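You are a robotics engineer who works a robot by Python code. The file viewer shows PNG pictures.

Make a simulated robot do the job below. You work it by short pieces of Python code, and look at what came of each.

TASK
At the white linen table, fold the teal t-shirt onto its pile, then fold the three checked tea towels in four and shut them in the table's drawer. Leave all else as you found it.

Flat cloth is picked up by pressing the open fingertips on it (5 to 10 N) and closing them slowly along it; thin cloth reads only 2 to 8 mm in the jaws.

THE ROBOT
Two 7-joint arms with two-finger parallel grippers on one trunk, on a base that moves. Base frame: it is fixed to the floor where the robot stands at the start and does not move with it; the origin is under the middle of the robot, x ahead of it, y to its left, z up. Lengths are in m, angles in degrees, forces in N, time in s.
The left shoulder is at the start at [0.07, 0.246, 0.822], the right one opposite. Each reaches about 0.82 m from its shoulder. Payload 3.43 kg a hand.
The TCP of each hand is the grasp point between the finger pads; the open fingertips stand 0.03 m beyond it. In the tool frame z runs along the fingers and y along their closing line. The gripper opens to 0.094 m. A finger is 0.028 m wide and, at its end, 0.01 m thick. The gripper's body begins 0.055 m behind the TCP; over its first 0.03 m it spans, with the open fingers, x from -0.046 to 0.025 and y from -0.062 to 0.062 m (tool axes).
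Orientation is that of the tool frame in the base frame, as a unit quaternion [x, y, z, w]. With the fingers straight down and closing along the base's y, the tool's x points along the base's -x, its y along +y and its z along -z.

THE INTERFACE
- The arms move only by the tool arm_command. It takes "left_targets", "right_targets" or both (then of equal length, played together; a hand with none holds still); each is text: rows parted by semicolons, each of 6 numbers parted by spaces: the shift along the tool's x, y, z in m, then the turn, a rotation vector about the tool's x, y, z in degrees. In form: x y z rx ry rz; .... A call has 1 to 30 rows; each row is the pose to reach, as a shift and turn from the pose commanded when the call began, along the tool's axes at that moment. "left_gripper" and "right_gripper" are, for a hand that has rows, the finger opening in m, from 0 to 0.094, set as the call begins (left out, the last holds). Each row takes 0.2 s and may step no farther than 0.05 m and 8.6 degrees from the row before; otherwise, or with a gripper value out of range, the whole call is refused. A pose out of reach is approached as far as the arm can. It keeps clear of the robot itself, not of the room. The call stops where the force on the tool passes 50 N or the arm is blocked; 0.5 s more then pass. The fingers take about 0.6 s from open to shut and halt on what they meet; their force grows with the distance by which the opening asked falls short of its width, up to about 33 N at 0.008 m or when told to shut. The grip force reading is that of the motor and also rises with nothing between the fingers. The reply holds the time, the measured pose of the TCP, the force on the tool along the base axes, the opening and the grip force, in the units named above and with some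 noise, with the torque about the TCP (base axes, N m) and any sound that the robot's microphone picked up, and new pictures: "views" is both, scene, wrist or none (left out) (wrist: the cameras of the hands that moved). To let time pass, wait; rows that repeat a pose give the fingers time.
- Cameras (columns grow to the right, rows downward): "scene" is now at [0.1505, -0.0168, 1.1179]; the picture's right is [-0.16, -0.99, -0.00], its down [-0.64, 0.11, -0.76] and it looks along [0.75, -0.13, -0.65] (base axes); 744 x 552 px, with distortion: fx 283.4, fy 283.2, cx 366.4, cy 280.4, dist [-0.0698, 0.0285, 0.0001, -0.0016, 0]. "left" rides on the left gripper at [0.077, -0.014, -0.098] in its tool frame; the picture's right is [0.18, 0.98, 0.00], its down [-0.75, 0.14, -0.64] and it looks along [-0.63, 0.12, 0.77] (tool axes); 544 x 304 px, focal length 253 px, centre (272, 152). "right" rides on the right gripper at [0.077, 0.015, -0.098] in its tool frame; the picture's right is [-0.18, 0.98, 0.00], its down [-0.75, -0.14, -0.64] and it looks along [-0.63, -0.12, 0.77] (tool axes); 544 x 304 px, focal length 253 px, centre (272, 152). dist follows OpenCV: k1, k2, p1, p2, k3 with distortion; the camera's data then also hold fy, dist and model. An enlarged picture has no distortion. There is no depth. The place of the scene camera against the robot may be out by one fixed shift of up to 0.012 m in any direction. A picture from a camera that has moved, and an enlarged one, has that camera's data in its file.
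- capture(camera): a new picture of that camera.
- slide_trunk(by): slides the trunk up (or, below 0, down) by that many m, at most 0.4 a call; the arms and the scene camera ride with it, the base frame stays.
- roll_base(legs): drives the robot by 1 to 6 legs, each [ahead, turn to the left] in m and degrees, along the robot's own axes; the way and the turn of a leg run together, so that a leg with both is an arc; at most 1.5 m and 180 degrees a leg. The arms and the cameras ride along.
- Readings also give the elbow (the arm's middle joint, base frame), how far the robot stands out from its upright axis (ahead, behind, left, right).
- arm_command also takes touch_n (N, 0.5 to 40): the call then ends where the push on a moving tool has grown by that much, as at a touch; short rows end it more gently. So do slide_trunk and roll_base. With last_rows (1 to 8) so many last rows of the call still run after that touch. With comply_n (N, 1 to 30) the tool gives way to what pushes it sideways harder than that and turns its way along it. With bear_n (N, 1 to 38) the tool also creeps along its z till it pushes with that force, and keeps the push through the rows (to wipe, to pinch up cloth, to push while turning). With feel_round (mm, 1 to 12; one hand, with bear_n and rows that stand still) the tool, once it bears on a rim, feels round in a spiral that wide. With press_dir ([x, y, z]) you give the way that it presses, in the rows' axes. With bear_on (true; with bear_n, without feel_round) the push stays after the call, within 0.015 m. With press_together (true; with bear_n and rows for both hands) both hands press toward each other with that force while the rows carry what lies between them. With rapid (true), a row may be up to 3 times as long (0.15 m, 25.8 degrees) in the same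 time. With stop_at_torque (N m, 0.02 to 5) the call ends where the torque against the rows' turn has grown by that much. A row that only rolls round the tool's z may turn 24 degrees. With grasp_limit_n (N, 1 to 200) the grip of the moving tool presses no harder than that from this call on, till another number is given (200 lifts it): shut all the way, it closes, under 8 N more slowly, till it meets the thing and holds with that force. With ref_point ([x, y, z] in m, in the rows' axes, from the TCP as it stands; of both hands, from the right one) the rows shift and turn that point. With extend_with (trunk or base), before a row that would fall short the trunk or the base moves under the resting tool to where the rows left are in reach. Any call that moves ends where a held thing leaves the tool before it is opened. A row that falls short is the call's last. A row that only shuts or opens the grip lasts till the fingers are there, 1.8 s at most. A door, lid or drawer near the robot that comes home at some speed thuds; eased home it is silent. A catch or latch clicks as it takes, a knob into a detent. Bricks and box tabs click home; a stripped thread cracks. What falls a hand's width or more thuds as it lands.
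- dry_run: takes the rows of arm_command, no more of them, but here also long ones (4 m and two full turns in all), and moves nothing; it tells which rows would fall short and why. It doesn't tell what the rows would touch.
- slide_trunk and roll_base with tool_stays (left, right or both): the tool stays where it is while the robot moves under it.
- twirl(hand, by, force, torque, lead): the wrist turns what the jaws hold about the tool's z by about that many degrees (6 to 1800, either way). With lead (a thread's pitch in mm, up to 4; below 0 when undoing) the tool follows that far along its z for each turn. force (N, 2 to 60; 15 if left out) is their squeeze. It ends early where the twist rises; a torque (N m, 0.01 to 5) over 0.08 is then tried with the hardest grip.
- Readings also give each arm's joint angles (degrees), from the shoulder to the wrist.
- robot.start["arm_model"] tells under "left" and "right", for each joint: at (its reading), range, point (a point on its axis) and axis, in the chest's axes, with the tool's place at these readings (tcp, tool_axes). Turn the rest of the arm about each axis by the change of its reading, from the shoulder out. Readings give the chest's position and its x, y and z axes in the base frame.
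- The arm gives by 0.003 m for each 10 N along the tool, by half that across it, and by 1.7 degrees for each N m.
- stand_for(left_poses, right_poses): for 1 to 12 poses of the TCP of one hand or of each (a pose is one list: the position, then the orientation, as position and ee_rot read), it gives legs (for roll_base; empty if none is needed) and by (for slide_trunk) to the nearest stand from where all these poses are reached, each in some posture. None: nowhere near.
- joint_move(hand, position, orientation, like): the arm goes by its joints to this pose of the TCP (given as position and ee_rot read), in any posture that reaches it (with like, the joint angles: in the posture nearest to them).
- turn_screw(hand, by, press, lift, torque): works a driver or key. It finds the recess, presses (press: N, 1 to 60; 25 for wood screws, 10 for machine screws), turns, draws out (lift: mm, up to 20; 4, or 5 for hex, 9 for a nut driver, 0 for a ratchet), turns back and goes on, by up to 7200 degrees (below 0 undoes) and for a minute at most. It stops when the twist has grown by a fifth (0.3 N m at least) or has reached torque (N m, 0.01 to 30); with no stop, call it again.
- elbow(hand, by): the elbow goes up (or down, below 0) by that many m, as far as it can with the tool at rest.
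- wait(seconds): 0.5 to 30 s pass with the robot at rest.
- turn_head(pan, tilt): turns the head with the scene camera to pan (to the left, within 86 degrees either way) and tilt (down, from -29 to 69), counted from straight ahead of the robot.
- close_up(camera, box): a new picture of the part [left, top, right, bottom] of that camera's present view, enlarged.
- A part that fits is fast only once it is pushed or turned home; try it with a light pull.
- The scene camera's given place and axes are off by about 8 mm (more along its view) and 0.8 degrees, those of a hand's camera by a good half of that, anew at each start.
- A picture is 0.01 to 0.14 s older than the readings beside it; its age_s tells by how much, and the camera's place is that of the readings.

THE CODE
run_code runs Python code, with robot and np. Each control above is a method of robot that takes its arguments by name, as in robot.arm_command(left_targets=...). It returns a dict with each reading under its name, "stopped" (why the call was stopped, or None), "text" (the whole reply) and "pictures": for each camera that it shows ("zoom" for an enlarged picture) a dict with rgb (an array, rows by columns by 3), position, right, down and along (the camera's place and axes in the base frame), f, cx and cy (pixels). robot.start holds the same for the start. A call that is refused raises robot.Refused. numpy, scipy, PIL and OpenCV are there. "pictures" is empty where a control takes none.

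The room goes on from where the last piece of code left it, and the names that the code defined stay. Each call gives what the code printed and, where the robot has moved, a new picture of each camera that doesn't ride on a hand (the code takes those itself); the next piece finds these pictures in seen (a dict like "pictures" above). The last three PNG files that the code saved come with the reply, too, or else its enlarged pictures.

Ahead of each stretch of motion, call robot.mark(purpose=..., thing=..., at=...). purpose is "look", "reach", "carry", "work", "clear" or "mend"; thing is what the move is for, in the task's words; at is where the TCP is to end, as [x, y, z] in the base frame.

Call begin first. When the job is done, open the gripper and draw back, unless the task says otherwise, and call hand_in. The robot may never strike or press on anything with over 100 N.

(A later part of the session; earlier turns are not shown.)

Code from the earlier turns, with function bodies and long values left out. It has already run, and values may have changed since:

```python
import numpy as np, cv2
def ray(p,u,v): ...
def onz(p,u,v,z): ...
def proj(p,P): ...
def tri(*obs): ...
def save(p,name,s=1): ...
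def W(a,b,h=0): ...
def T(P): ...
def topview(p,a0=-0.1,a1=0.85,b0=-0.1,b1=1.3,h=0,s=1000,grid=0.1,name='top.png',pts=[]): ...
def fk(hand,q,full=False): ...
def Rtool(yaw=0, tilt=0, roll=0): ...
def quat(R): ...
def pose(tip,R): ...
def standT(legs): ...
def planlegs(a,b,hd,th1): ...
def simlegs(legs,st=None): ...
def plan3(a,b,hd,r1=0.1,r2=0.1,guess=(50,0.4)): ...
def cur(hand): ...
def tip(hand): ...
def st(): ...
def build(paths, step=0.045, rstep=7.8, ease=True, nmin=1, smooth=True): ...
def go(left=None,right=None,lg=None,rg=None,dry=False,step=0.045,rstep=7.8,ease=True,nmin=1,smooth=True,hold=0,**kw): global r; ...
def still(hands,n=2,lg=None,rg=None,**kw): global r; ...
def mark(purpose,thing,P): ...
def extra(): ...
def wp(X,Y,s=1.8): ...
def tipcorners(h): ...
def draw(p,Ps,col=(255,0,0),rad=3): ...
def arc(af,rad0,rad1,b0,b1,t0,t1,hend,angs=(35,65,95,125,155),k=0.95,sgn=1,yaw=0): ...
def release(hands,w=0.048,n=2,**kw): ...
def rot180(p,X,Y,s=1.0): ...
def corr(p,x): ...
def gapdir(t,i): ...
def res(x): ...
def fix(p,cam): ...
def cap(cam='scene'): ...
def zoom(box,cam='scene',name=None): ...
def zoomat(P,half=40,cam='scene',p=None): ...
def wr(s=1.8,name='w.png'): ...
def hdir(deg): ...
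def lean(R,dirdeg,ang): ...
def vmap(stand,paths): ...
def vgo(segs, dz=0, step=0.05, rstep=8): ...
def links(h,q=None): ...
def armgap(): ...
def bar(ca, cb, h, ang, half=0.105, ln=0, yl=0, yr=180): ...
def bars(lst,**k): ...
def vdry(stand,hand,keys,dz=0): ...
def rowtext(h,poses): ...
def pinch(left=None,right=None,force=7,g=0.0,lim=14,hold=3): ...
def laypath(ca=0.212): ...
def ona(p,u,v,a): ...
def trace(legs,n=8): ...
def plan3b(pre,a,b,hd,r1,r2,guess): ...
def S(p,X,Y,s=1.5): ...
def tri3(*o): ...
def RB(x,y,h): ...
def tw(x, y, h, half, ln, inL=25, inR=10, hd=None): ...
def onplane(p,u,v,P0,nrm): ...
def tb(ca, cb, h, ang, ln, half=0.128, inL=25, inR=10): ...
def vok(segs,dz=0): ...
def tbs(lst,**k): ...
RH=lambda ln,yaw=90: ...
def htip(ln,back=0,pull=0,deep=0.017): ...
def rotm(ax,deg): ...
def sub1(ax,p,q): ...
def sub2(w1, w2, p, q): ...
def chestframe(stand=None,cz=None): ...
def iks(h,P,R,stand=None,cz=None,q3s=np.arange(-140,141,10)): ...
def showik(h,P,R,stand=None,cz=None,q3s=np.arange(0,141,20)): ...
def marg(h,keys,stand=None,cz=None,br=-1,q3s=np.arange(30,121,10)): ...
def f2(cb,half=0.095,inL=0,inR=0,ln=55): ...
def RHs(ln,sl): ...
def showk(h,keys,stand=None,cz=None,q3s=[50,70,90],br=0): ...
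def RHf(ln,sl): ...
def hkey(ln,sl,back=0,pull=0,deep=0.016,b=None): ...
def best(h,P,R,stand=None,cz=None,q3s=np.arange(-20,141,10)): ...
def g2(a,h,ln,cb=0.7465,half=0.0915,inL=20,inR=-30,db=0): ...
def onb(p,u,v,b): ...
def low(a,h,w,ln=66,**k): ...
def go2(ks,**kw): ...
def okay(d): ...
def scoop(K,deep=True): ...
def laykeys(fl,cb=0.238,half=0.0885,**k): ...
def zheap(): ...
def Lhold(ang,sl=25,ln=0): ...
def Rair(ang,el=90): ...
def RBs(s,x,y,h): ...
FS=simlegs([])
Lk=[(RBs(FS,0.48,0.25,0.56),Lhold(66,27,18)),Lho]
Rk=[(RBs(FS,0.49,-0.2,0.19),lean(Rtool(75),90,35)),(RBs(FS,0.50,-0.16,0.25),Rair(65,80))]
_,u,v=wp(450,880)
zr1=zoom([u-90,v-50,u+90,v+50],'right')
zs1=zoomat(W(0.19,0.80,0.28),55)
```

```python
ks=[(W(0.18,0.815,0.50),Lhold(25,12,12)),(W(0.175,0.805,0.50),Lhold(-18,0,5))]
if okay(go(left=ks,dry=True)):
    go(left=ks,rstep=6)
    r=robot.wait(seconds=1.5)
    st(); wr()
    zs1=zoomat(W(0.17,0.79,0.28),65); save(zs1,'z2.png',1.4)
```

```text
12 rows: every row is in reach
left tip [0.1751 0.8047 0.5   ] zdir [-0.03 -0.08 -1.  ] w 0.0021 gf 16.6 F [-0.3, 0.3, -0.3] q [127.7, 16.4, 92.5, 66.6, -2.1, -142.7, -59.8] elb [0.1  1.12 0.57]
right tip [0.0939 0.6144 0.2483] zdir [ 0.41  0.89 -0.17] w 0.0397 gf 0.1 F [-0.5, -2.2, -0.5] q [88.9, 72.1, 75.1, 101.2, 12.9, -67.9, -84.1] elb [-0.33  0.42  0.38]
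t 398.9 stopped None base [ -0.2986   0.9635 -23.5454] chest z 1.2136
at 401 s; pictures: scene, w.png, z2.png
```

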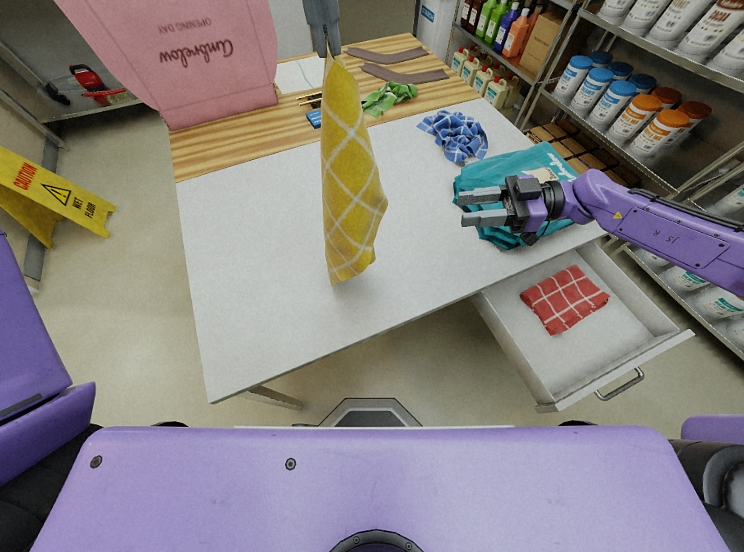

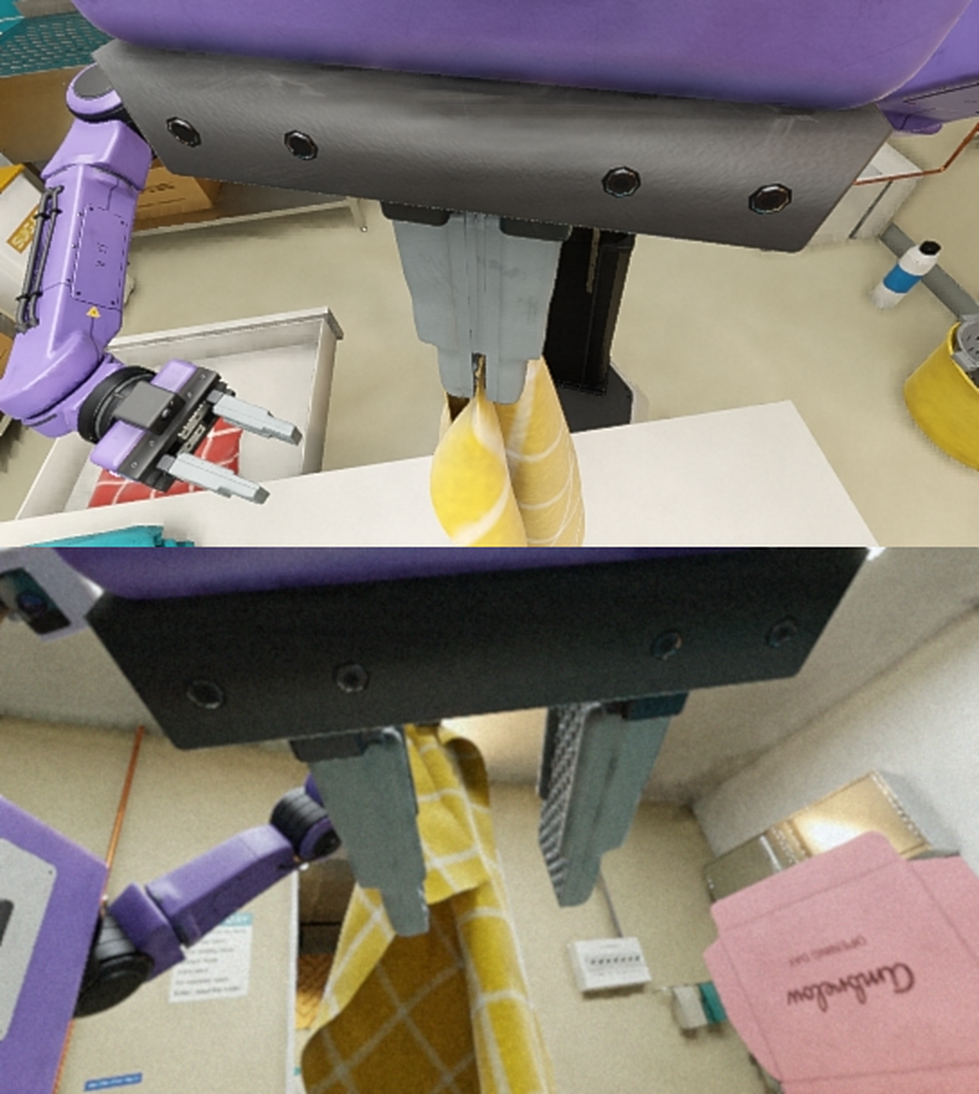

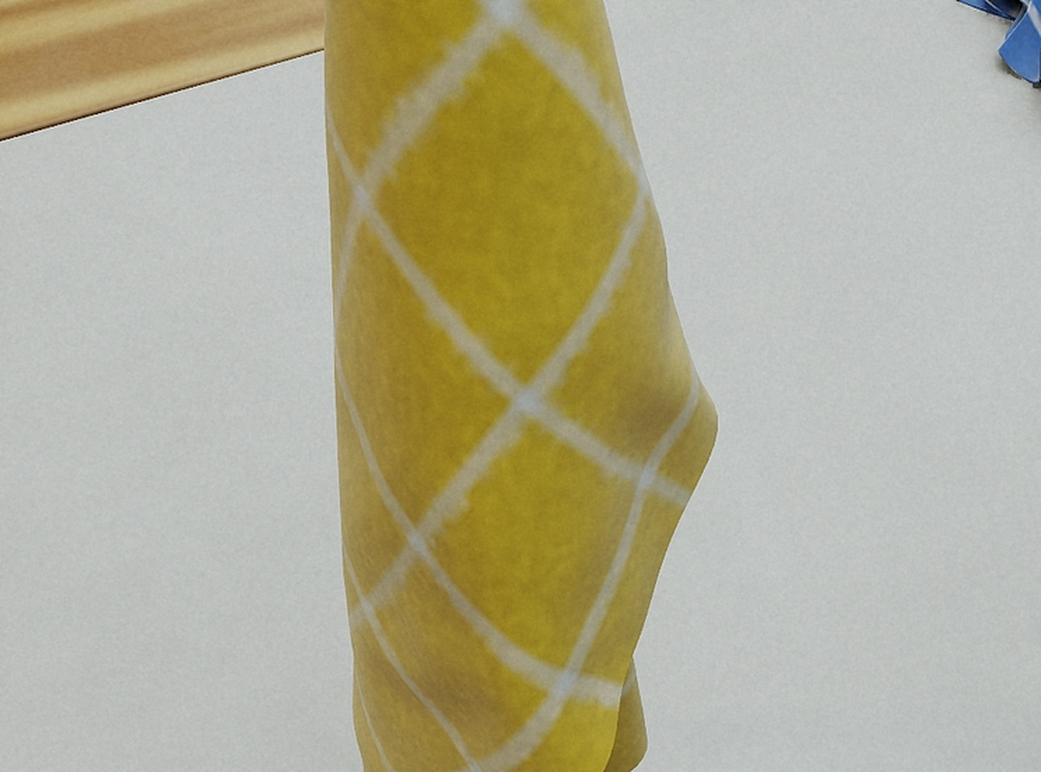

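```python
ks=[(W(0.175,0.805,0.54),Lhold(-18,8,10))]
if okay(go(left=ks,dry=True)):
    go(left=ks,step=0.02)
    r=robot.wait(seconds=2)
    st(); wr()
    zs1=zoomat(W(0.17,0.79,0.31),65); save(zs1,'z2.png',1.4)
```

```text
2 rows: every row is in reach
left tip [0.1746 0.8052 0.5393] zdir [-0.18 -0.12 -0.98] w 0.0021 gf 16.7 F [0.0, 0.1, -0.1] q [133.9, 11.0, 82.5, 50.8, 19.2, -150.2, -62.1] elb [0.07 1.1  0.59]
right tip [0.0939 0.6144 0.2483] zdir [ 0.41  0.89 -0.17] w 0.0397 gf 0.0 F [-0.3, -2.1, -0.2] q [88.9, 72.1, 75.1, 101.2, 12.9, -67.9, -84.1] elb [-0.33  0.42  0.38]
t 405.3 stopped None base [ -0.2986   0.9635 -23.5454] chest z 1.2138
at 405 s; pictures: scene, w.png, z2.png
```

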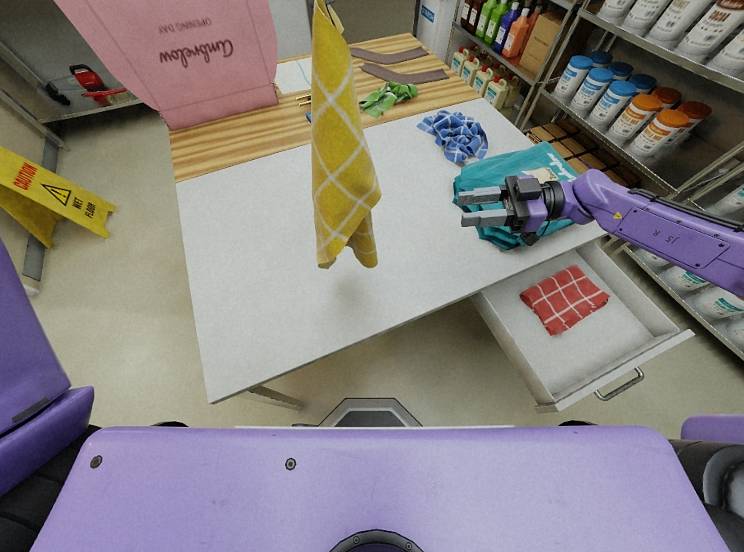

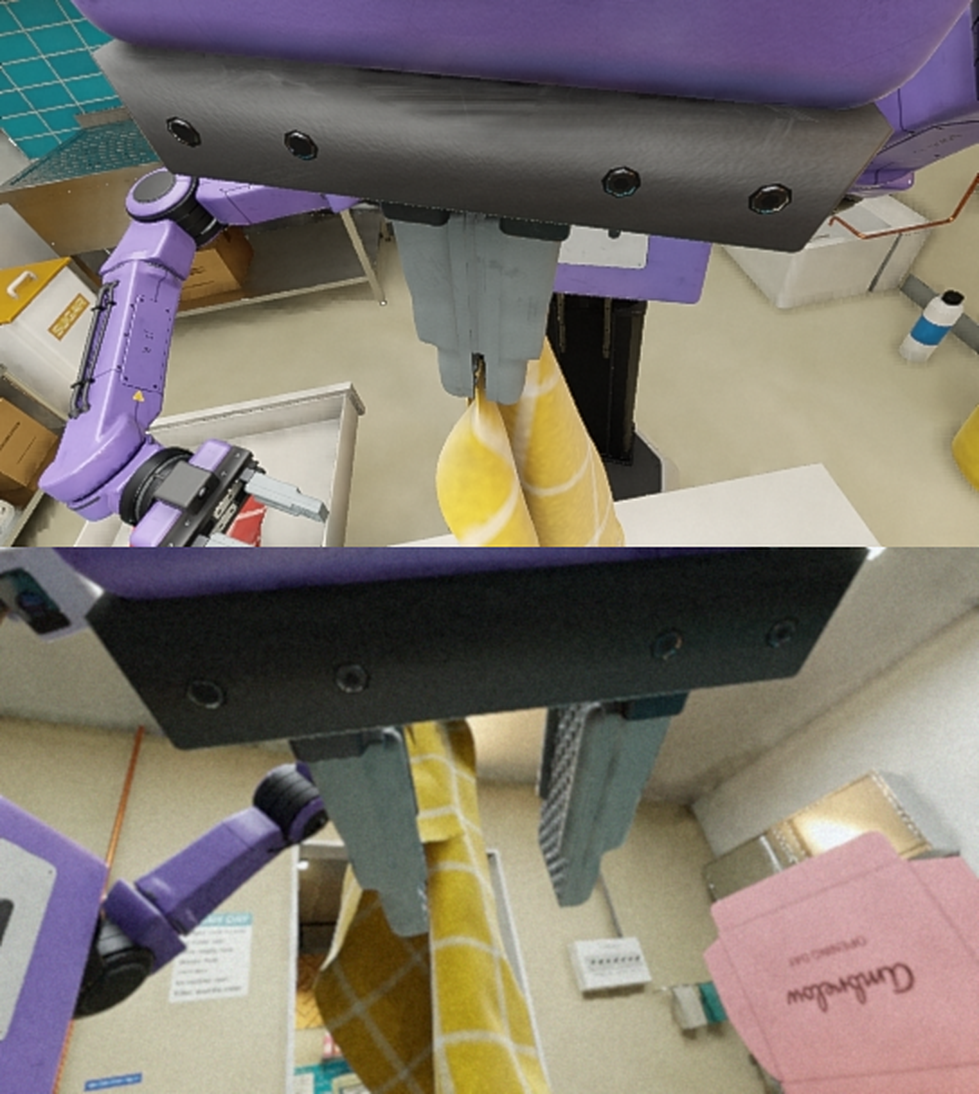

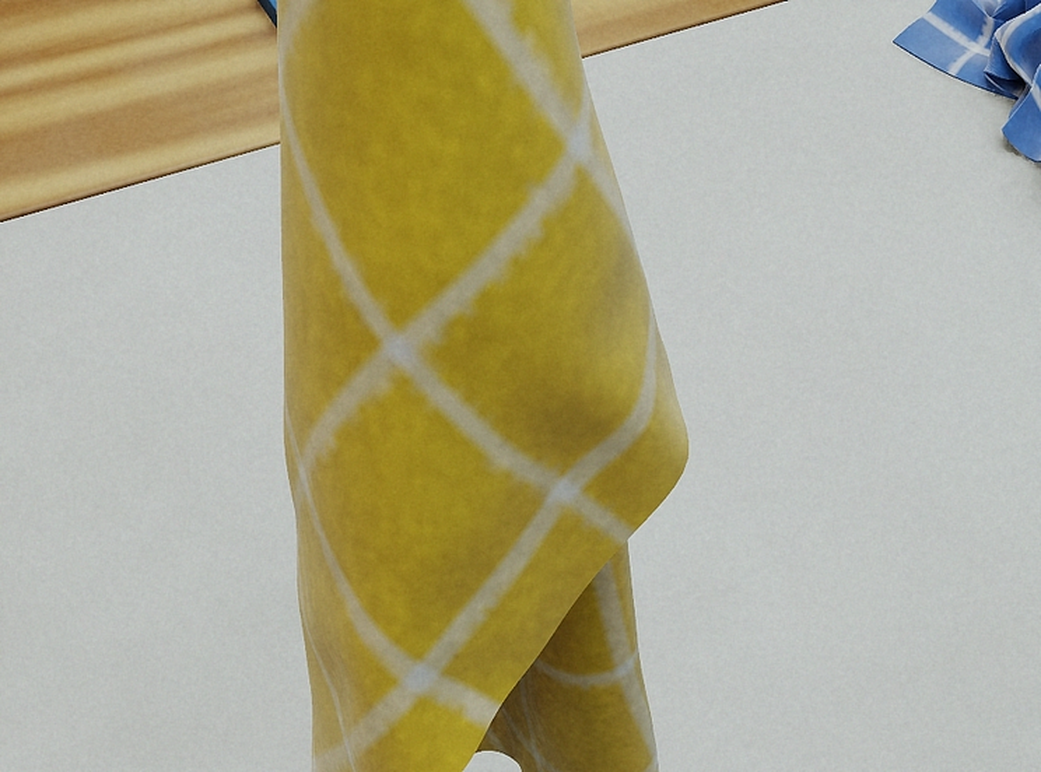

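```python
r=robot.wait(seconds=3)
wr()
_,u,v=wp(440,850)
zr1=zoom([u-110,v-62,u+110,v+62],'right'); save(zr1['rgb'][::-1,::-1],'z.png',2)
zs1=zoomat(W(0.17,0.79,0.31),120); save(zs1,'z2.png',1.4)
```

```text
at 409 s; pictures: scene, w.png, z.png, z2.png
```

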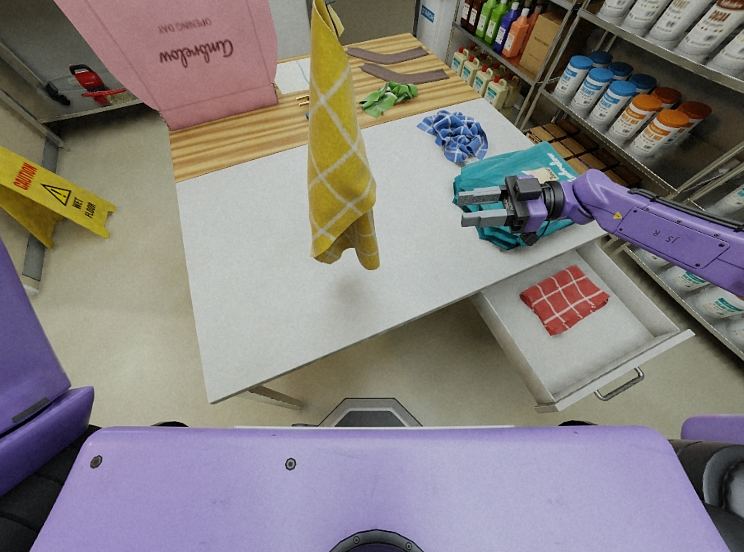

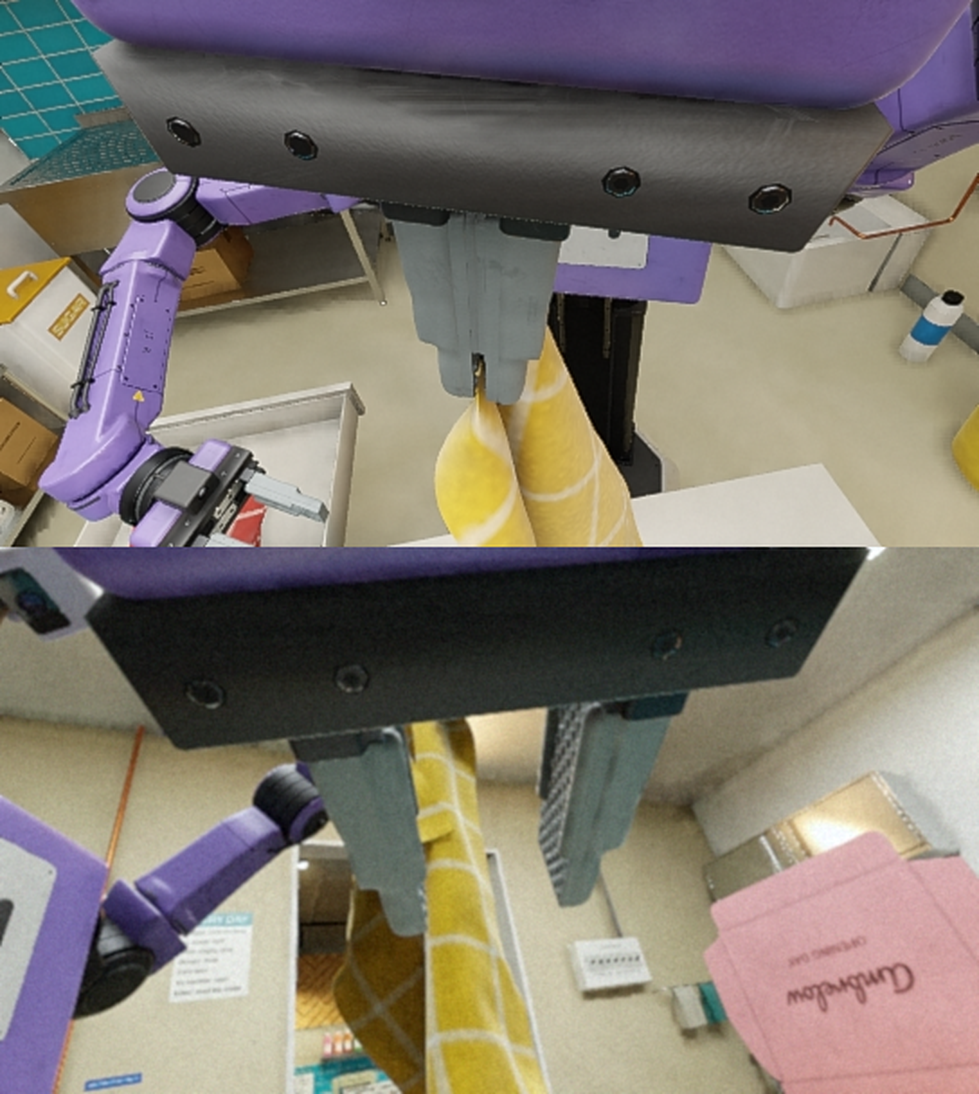

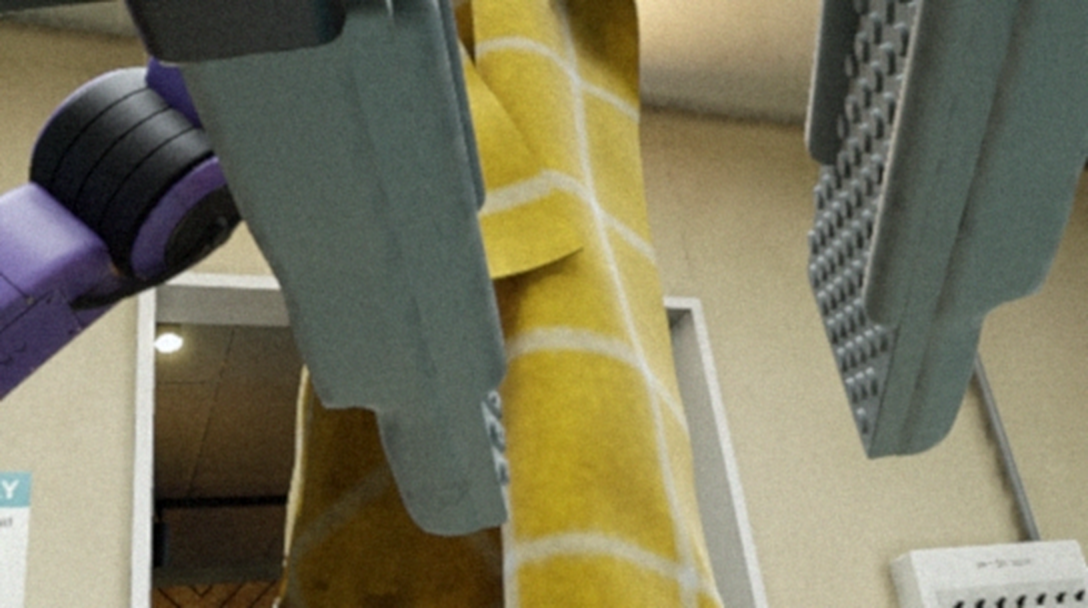

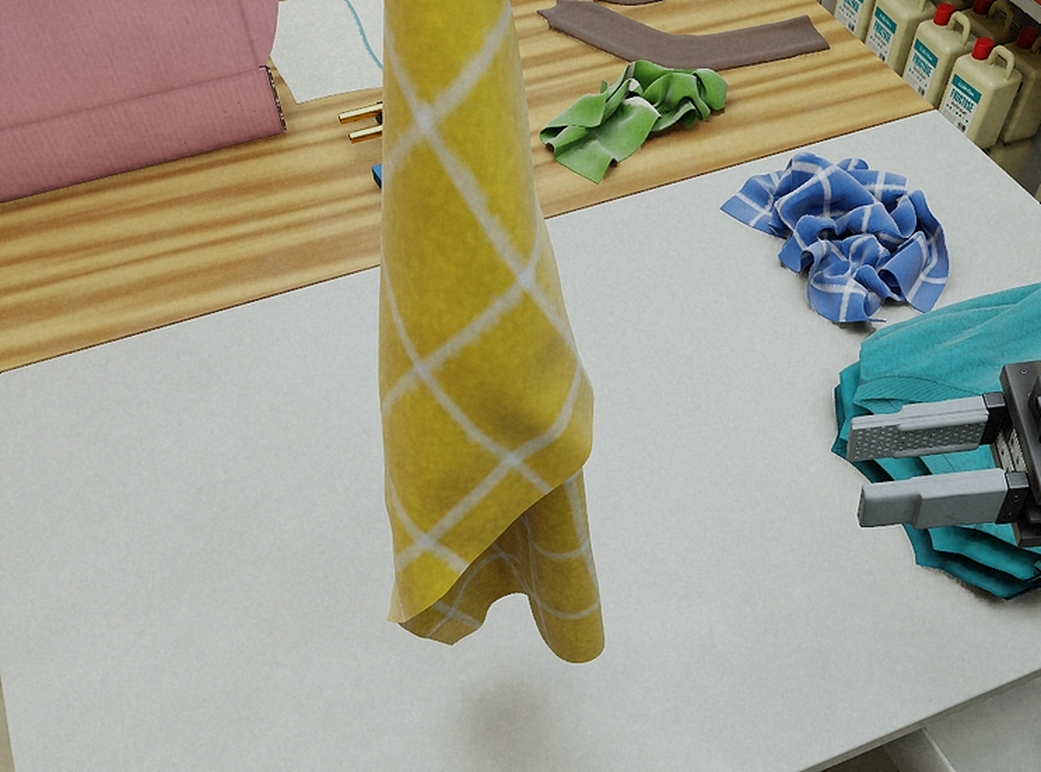

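```python
Lk=[(W(0.215,0.885,0.50),Lhold(5,5,5)),(W(0.20,0.85,0.40),Lhold(35,3,3)),(W(0.155,0.735,0.315),Lhold(62,0,0))]
Rk=[(W(0.09,0.60,0.22),Rair(66,78)),(W(0.085,0.585,0.17),Rair(68,72)),(W(0.085,0.575,0.13),Rair(70,66))]
if okay(go(left=Lk,right=Rk,dry=True)):
    mark('work','yellow checked tea towel',Lk[-1][0])
    go(left=Lk,right=Rk,step=0.022)
    r=robot.wait(seconds=1)
    st(); wr()
    zs1=zoomat(W(0.16,0.77,0.13),80); save(zs1,'z2.png',1.4)
```

```text
12 rows: every row is in reach
left tip [0.1544 0.7351 0.3149] zdir [ 0.  0. -1.] w 0.0021 gf 16.7 F [-0.4, 0.2, -0.2] q [132.8, 4.0, 59.7, 78.4, -14.2, -94.6, -8.3] elb [0.07 1.07 0.58]
right tip [0.0852 0.575  0.1302] zdir [ 0.32  0.86 -0.4 ] w 0.0397 gf 0.0 F [-0.1, -1.7, 0.0] q [85.4, 64.6, 68.3, 87.4, 5.1, -73.8, -88.2] elb [-0.3   0.42  0.37]
t 414.7 stopped None base [ -0.2985   0.9635 -23.5454] chest z 1.2142
at 416 s; pictures: scene, w.png, z2.png
```

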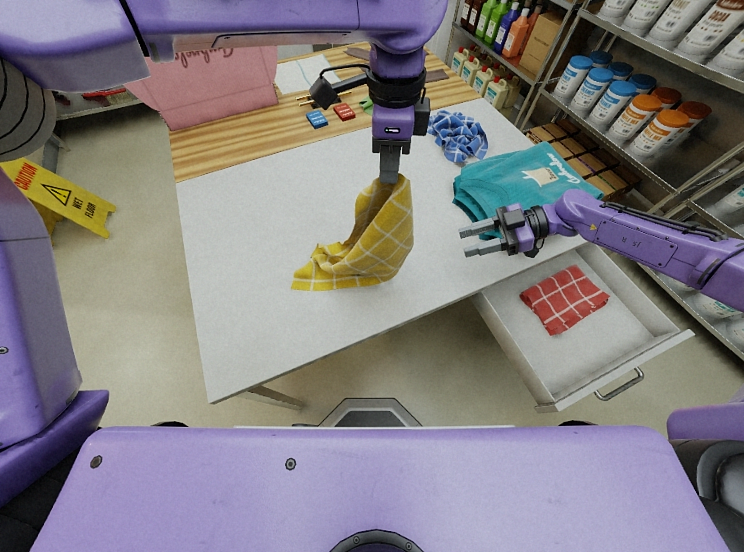

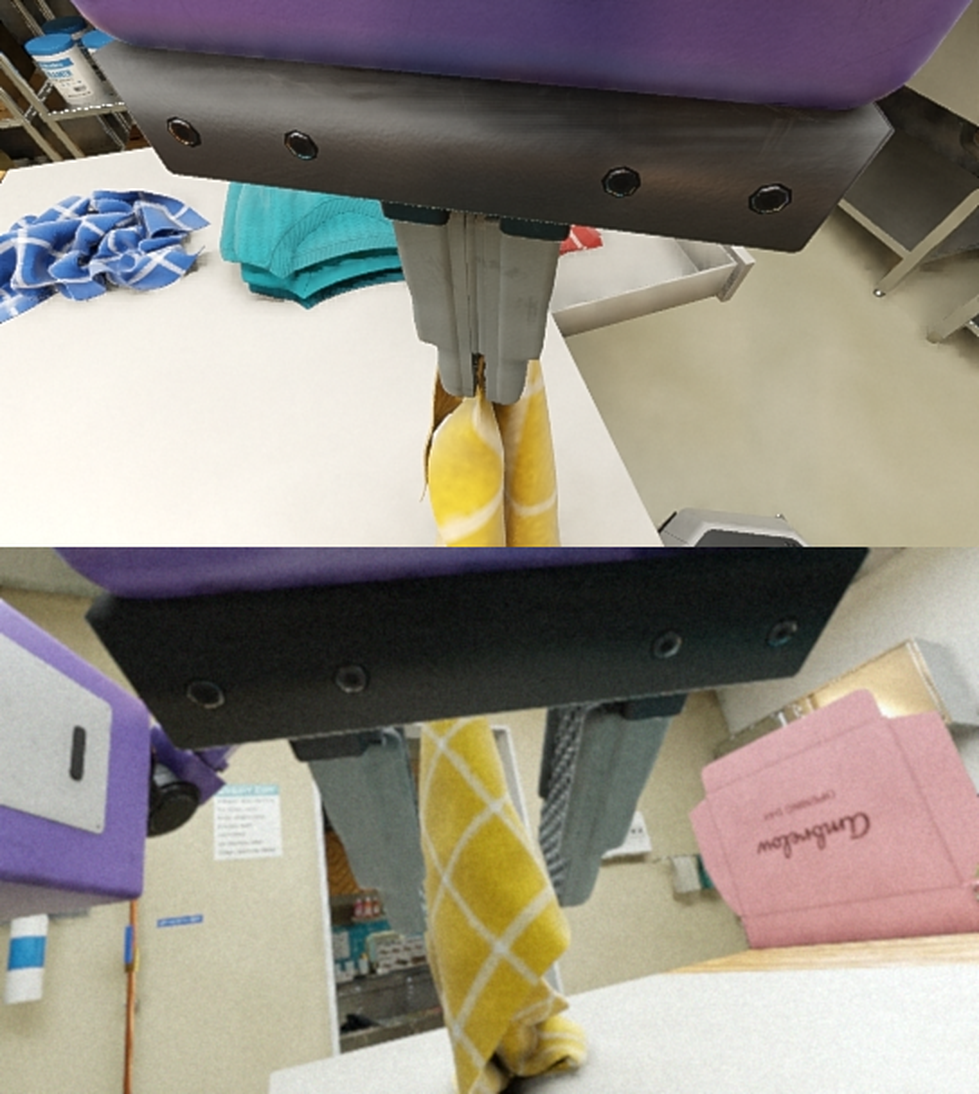

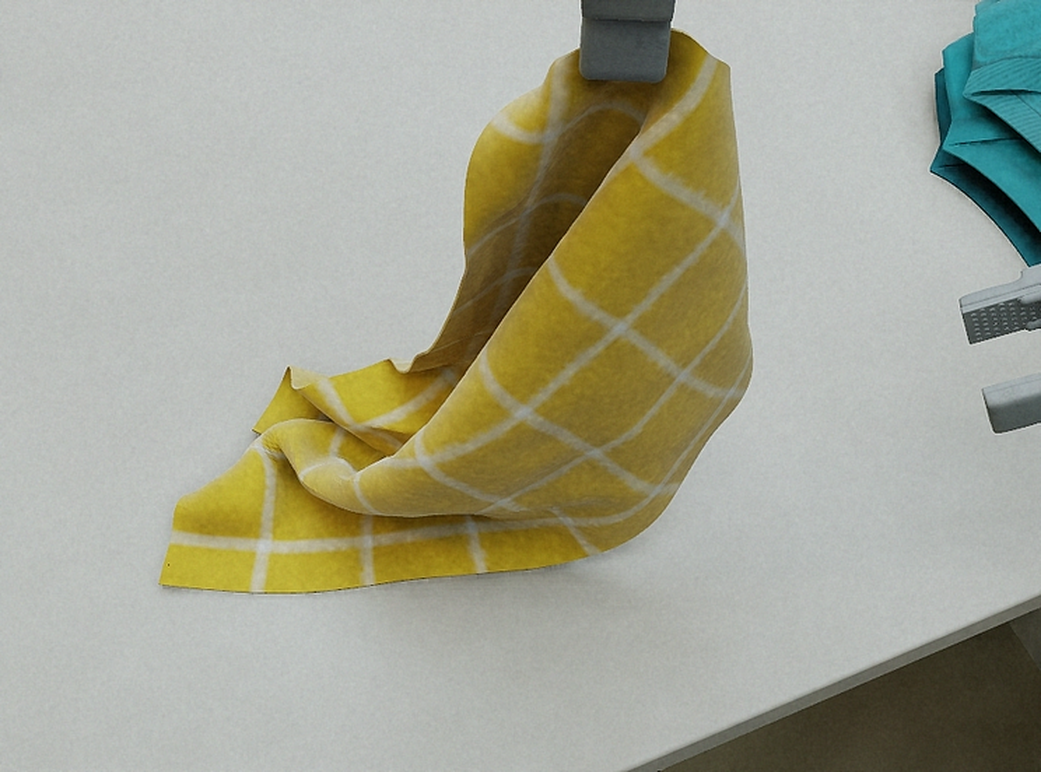

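```python
Lk=[(W(0.165,0.79,0.43),Lhold(5,0,0)),(W(0.16,0.83,0.54),Lhold(-45,0,0)),(W(0.16,0.835,0.545),Lhold(-88,0,0))]
d=go(left=Lk,dry=True)
showk('left',Lk,q3s=[60,90],br=-1)
```

```text
21 rows: every row is in reach
[0.16 0.79 0.43] [60, 75, 0, -111, -63] | [90, 75, -11, -133, -38]
[0.16 0.83 0.54] [60, 62, 19, -136, -104] | [90, 62, 16, -161, -72]
[0.16 0.84 0.55] [60, 62, 20, -137, -147] | [90, 62, 19, -163, -113]
at 419 s; pictures: scene
```

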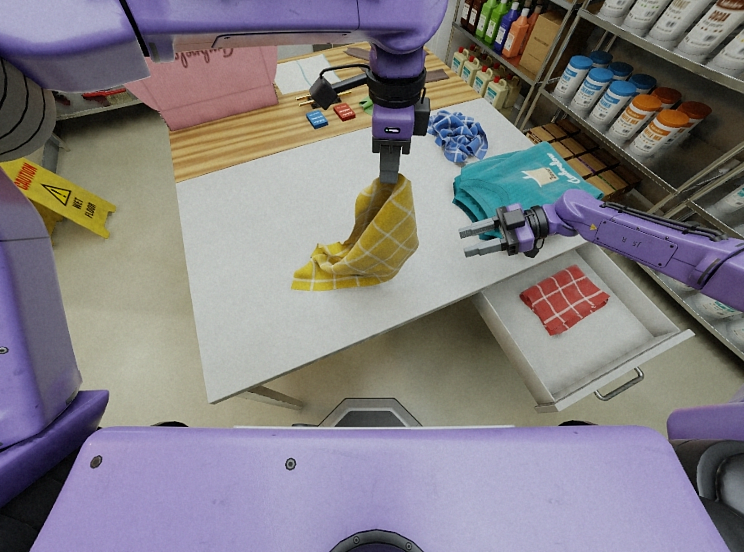

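```python
r=robot.wait(seconds=10)
wr()
zs1=zoomat(W(0.16,0.77,0.13),80); save(zs1,'z2.png',1.4)
```

```text
at 429 s; pictures: scene, w.png, z2.png
```

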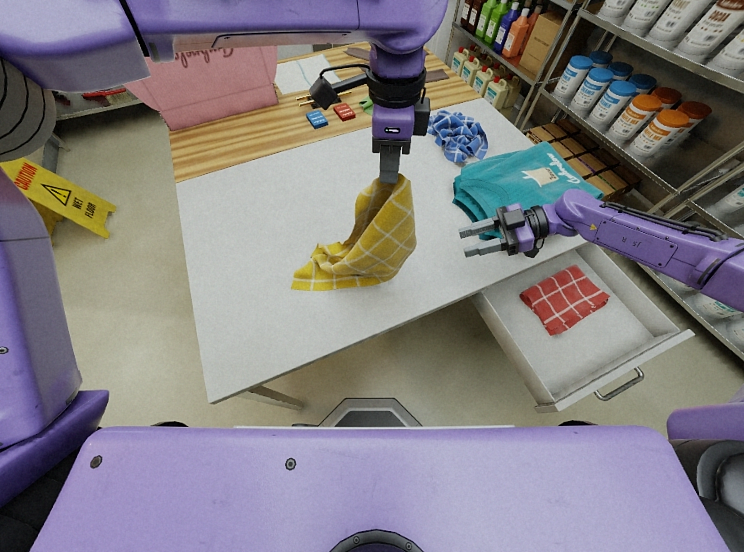

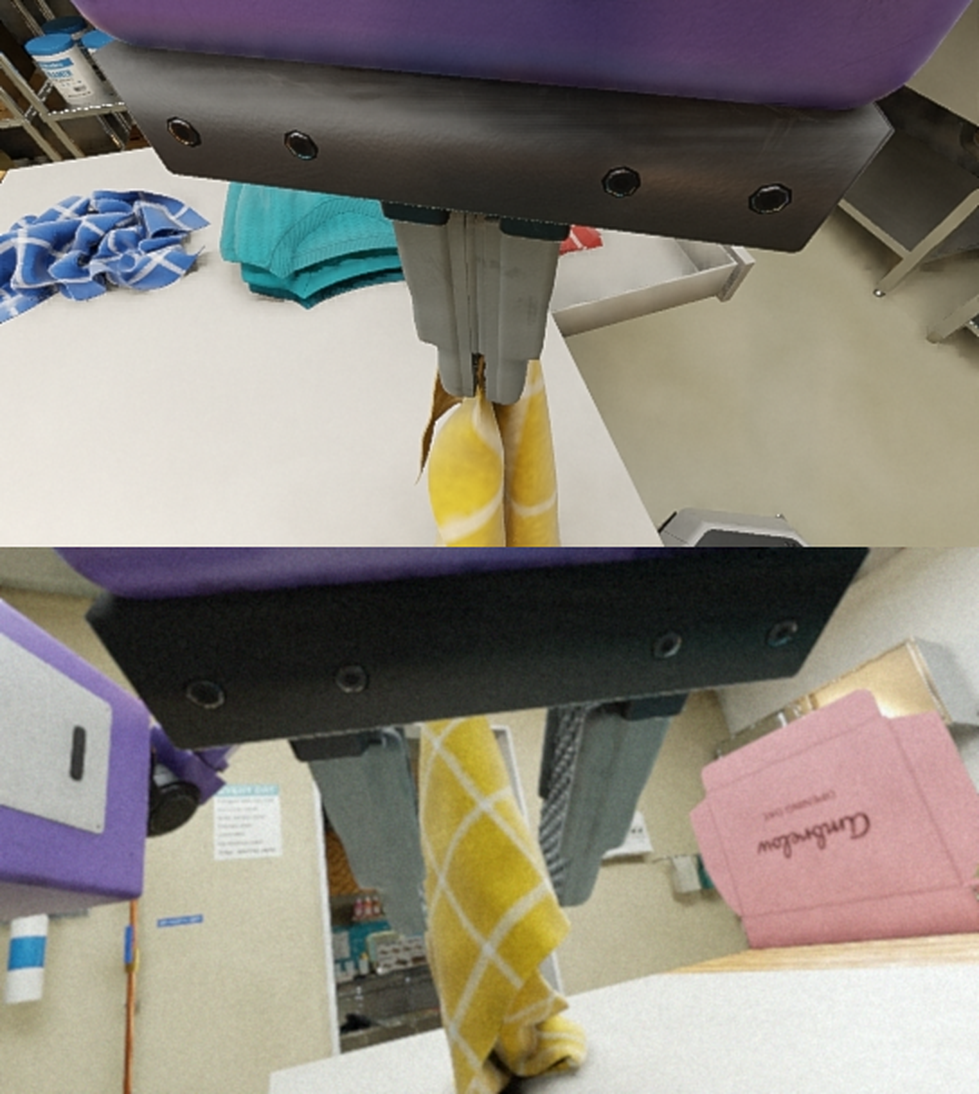

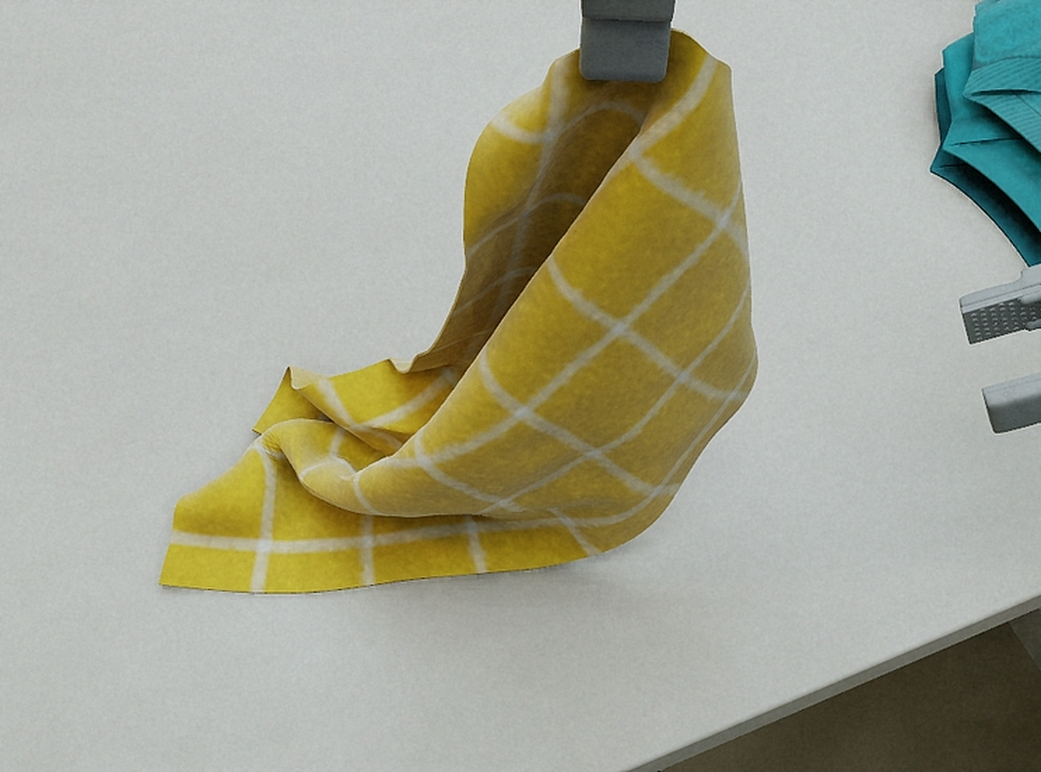

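```python
Cy=tri3(wp(570,922),wp(417,482))
zr1=zoomat(W(*Cy),55,'right'); zl1=zoomat(W(*Cy),55,'left')
save(np.concatenate([zl1['rgb'][::-1,::-1],zr1['rgb'][::-1,::-1]],0),'z.png',1.8)
```

```text
[0.1974 0.701  0.1165] [0.003 0.003]
at 429 s; pictures: z.png
```

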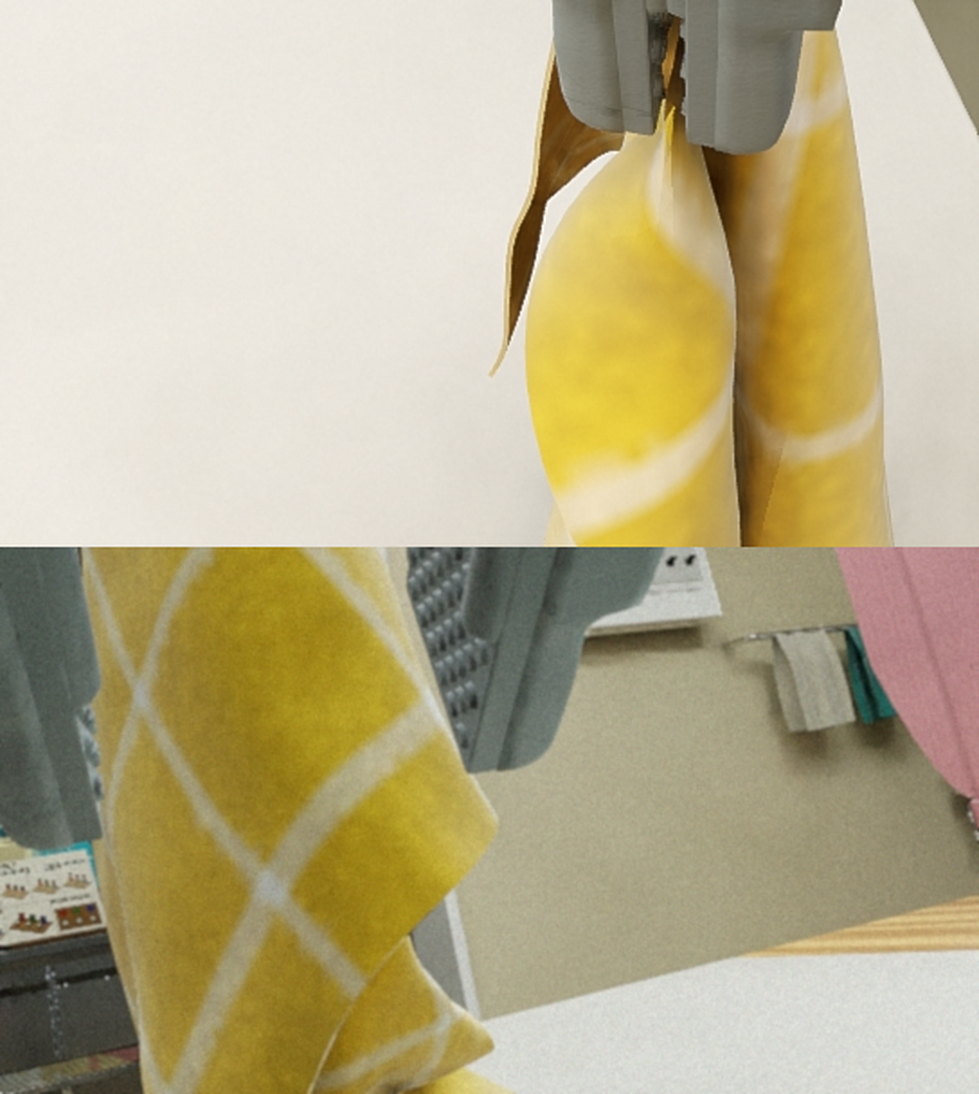

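```python
go(left=Lk,step=0.03,rstep=8.2)
def strip(n,dt,P=None,half=125,name='seq.png'):
    global r
    ims=[]
    for i in range(n):
        r=robot.wait(seconds=dt)
        z=zoomat(P if P is not None else W(0.16,0.83,0.33),half); im=z['rgb'][:,222:522].copy(); cv2.putText(im,'%.1f'%r['time'],(5,20),0,0.6,(255,0,0),2); ims.append(im)
    save(np.concatenate(ims,1),name)
strip(3,2); st(); wr()
```

```text
left tip [0.1611 0.8352 0.5453] zdir [-0.01  0.   -1.  ] w 0.0021 gf 17.2 F [-0.4, 0.0, -0.6] q [143.8, 13.2, 73.6, 61.8, 17.2, -147.1, -134.1] elb [0.05 1.13 0.62]
right tip [0.0851 0.5752 0.1298] zdir [ 0.32  0.86 -0.4 ] w 0.0397 gf 0.0 F [-0.3, -1.9, 0.4] q [83.6, 64.8, 70.4, 87.3, 4.1, -74.0, -87.6] elb [-0.3   0.42  0.37]
t 440.5 stopped None base [ -0.2985   0.9635 -23.5454] chest z 1.215
at 440 s; pictures: scene, seq.png, w.png
```

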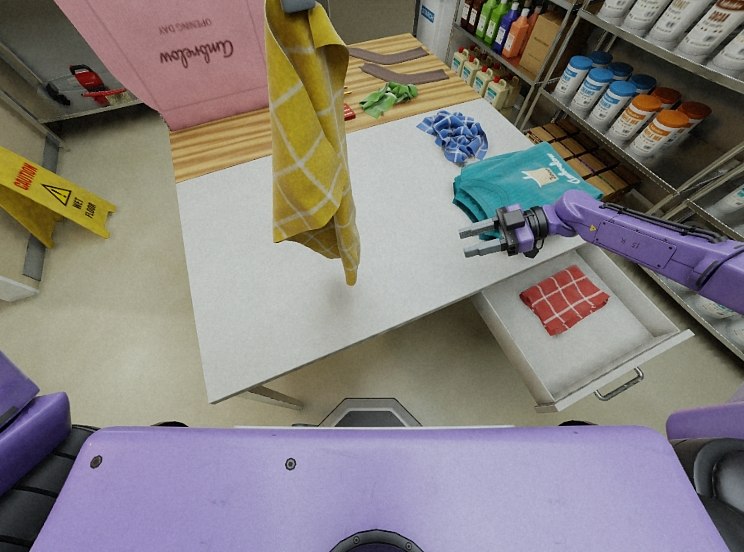

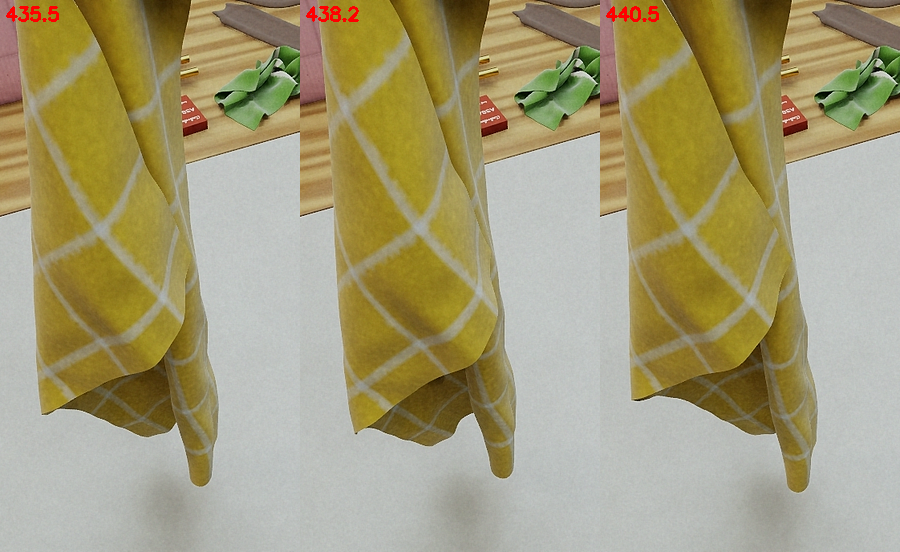

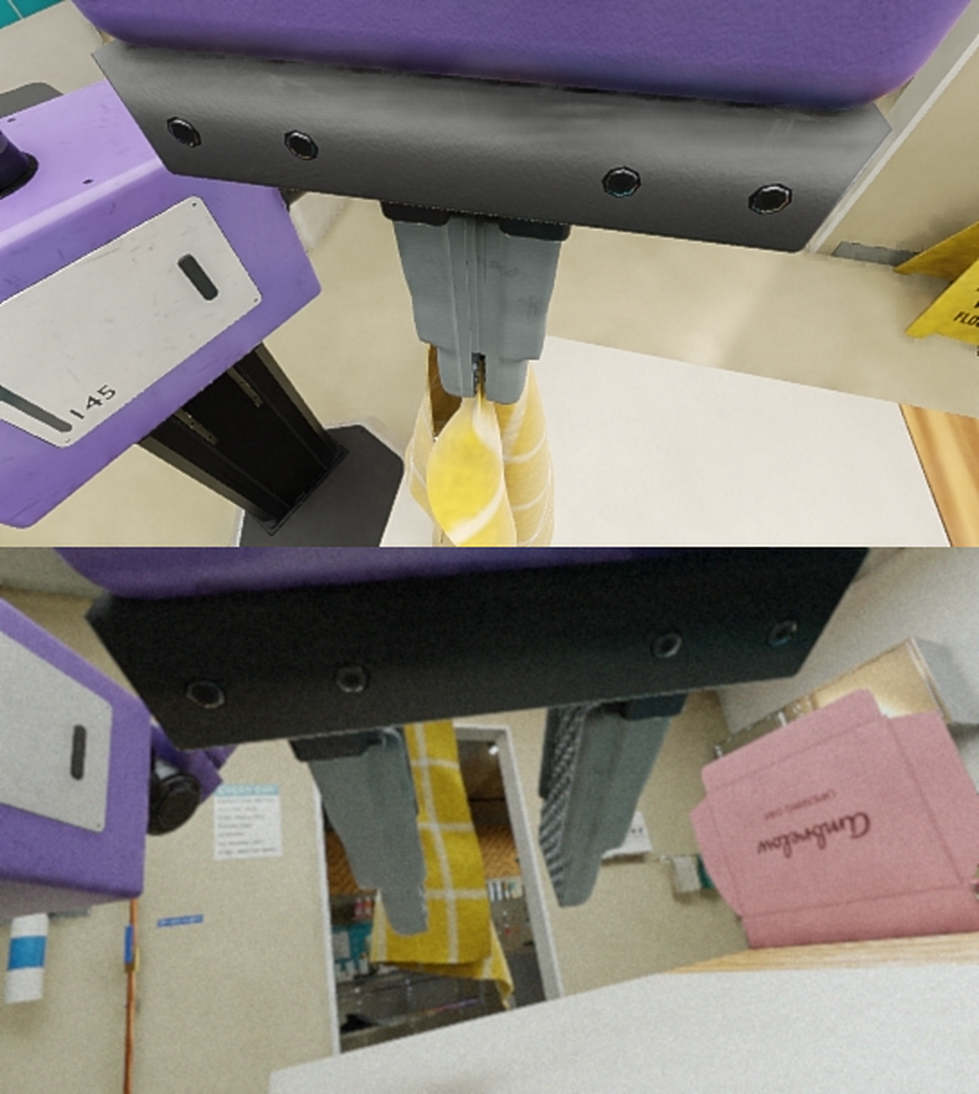

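```python
Lk=[(W(0.205,0.855,0.51),Lhold(-103,0,0)),(W(0.175,0.845,0.41),Lhold(-103,0,0)),(W(0.055,0.795,0.325),Lhold(-103,0,0))]
Rk=[(W(0.075,0.59,0.13),Rair(76,68)),(W(0.06,0.605,0.125),Rair(82,70)),(W(0.04,0.63,0.115),Rair(88,72))]
showk('left',Lk,q3s=[60,90],br=-1)
if okay(go(left=Lk,right=Rk,dry=True)):
    go(left=Lk,right=Rk,step=0.022)
    r=robot.wait(seconds=2)
    st(); wr()
    zs1=zoomat(W(0.06,0.79,0.12),80); save(zs1,'z2.png',1.4)
```

```text
[0.2  0.86 0.51] [60, 66, 10, -131, -168] | [90, 66, 7, -156, -139]
[0.18 0.85 0.41] [60, 88, -6, -108, -172] | [90, 88, -14, -132, -146]
[0.06 0.8  0.33] [60, 104, -10, -83, -167] | [90, 104, -26, -112, -136]
9 rows: every row is in reach
left tip [0.0557 0.795  0.3241] zdir [ 0.01 -0.01 -1.  ] w 0.0021 gf 16.5 F [-0.2, 0.0, 0.0] q [118.5, 20.0, 88.6, 105.3, -27.1, -110.7, -138.3] elb [0.12 1.13 0.53]
right tip [0.0399 0.63   0.1146] zdir [ 0.03  0.95 -0.31] w 0.0397 gf 0.1 F [0.0, -2.3, 0.0] q [80.0, 59.1, 69.5, 86.2, 9.7, -89.1, -91.1] elb [-0.27  0.43  0.35]
t 446.3 stopped None base [ -0.2985   0.9635 -23.5454] chest z 1.2139
at 447 s; pictures: scene, w.png, z2.png
```

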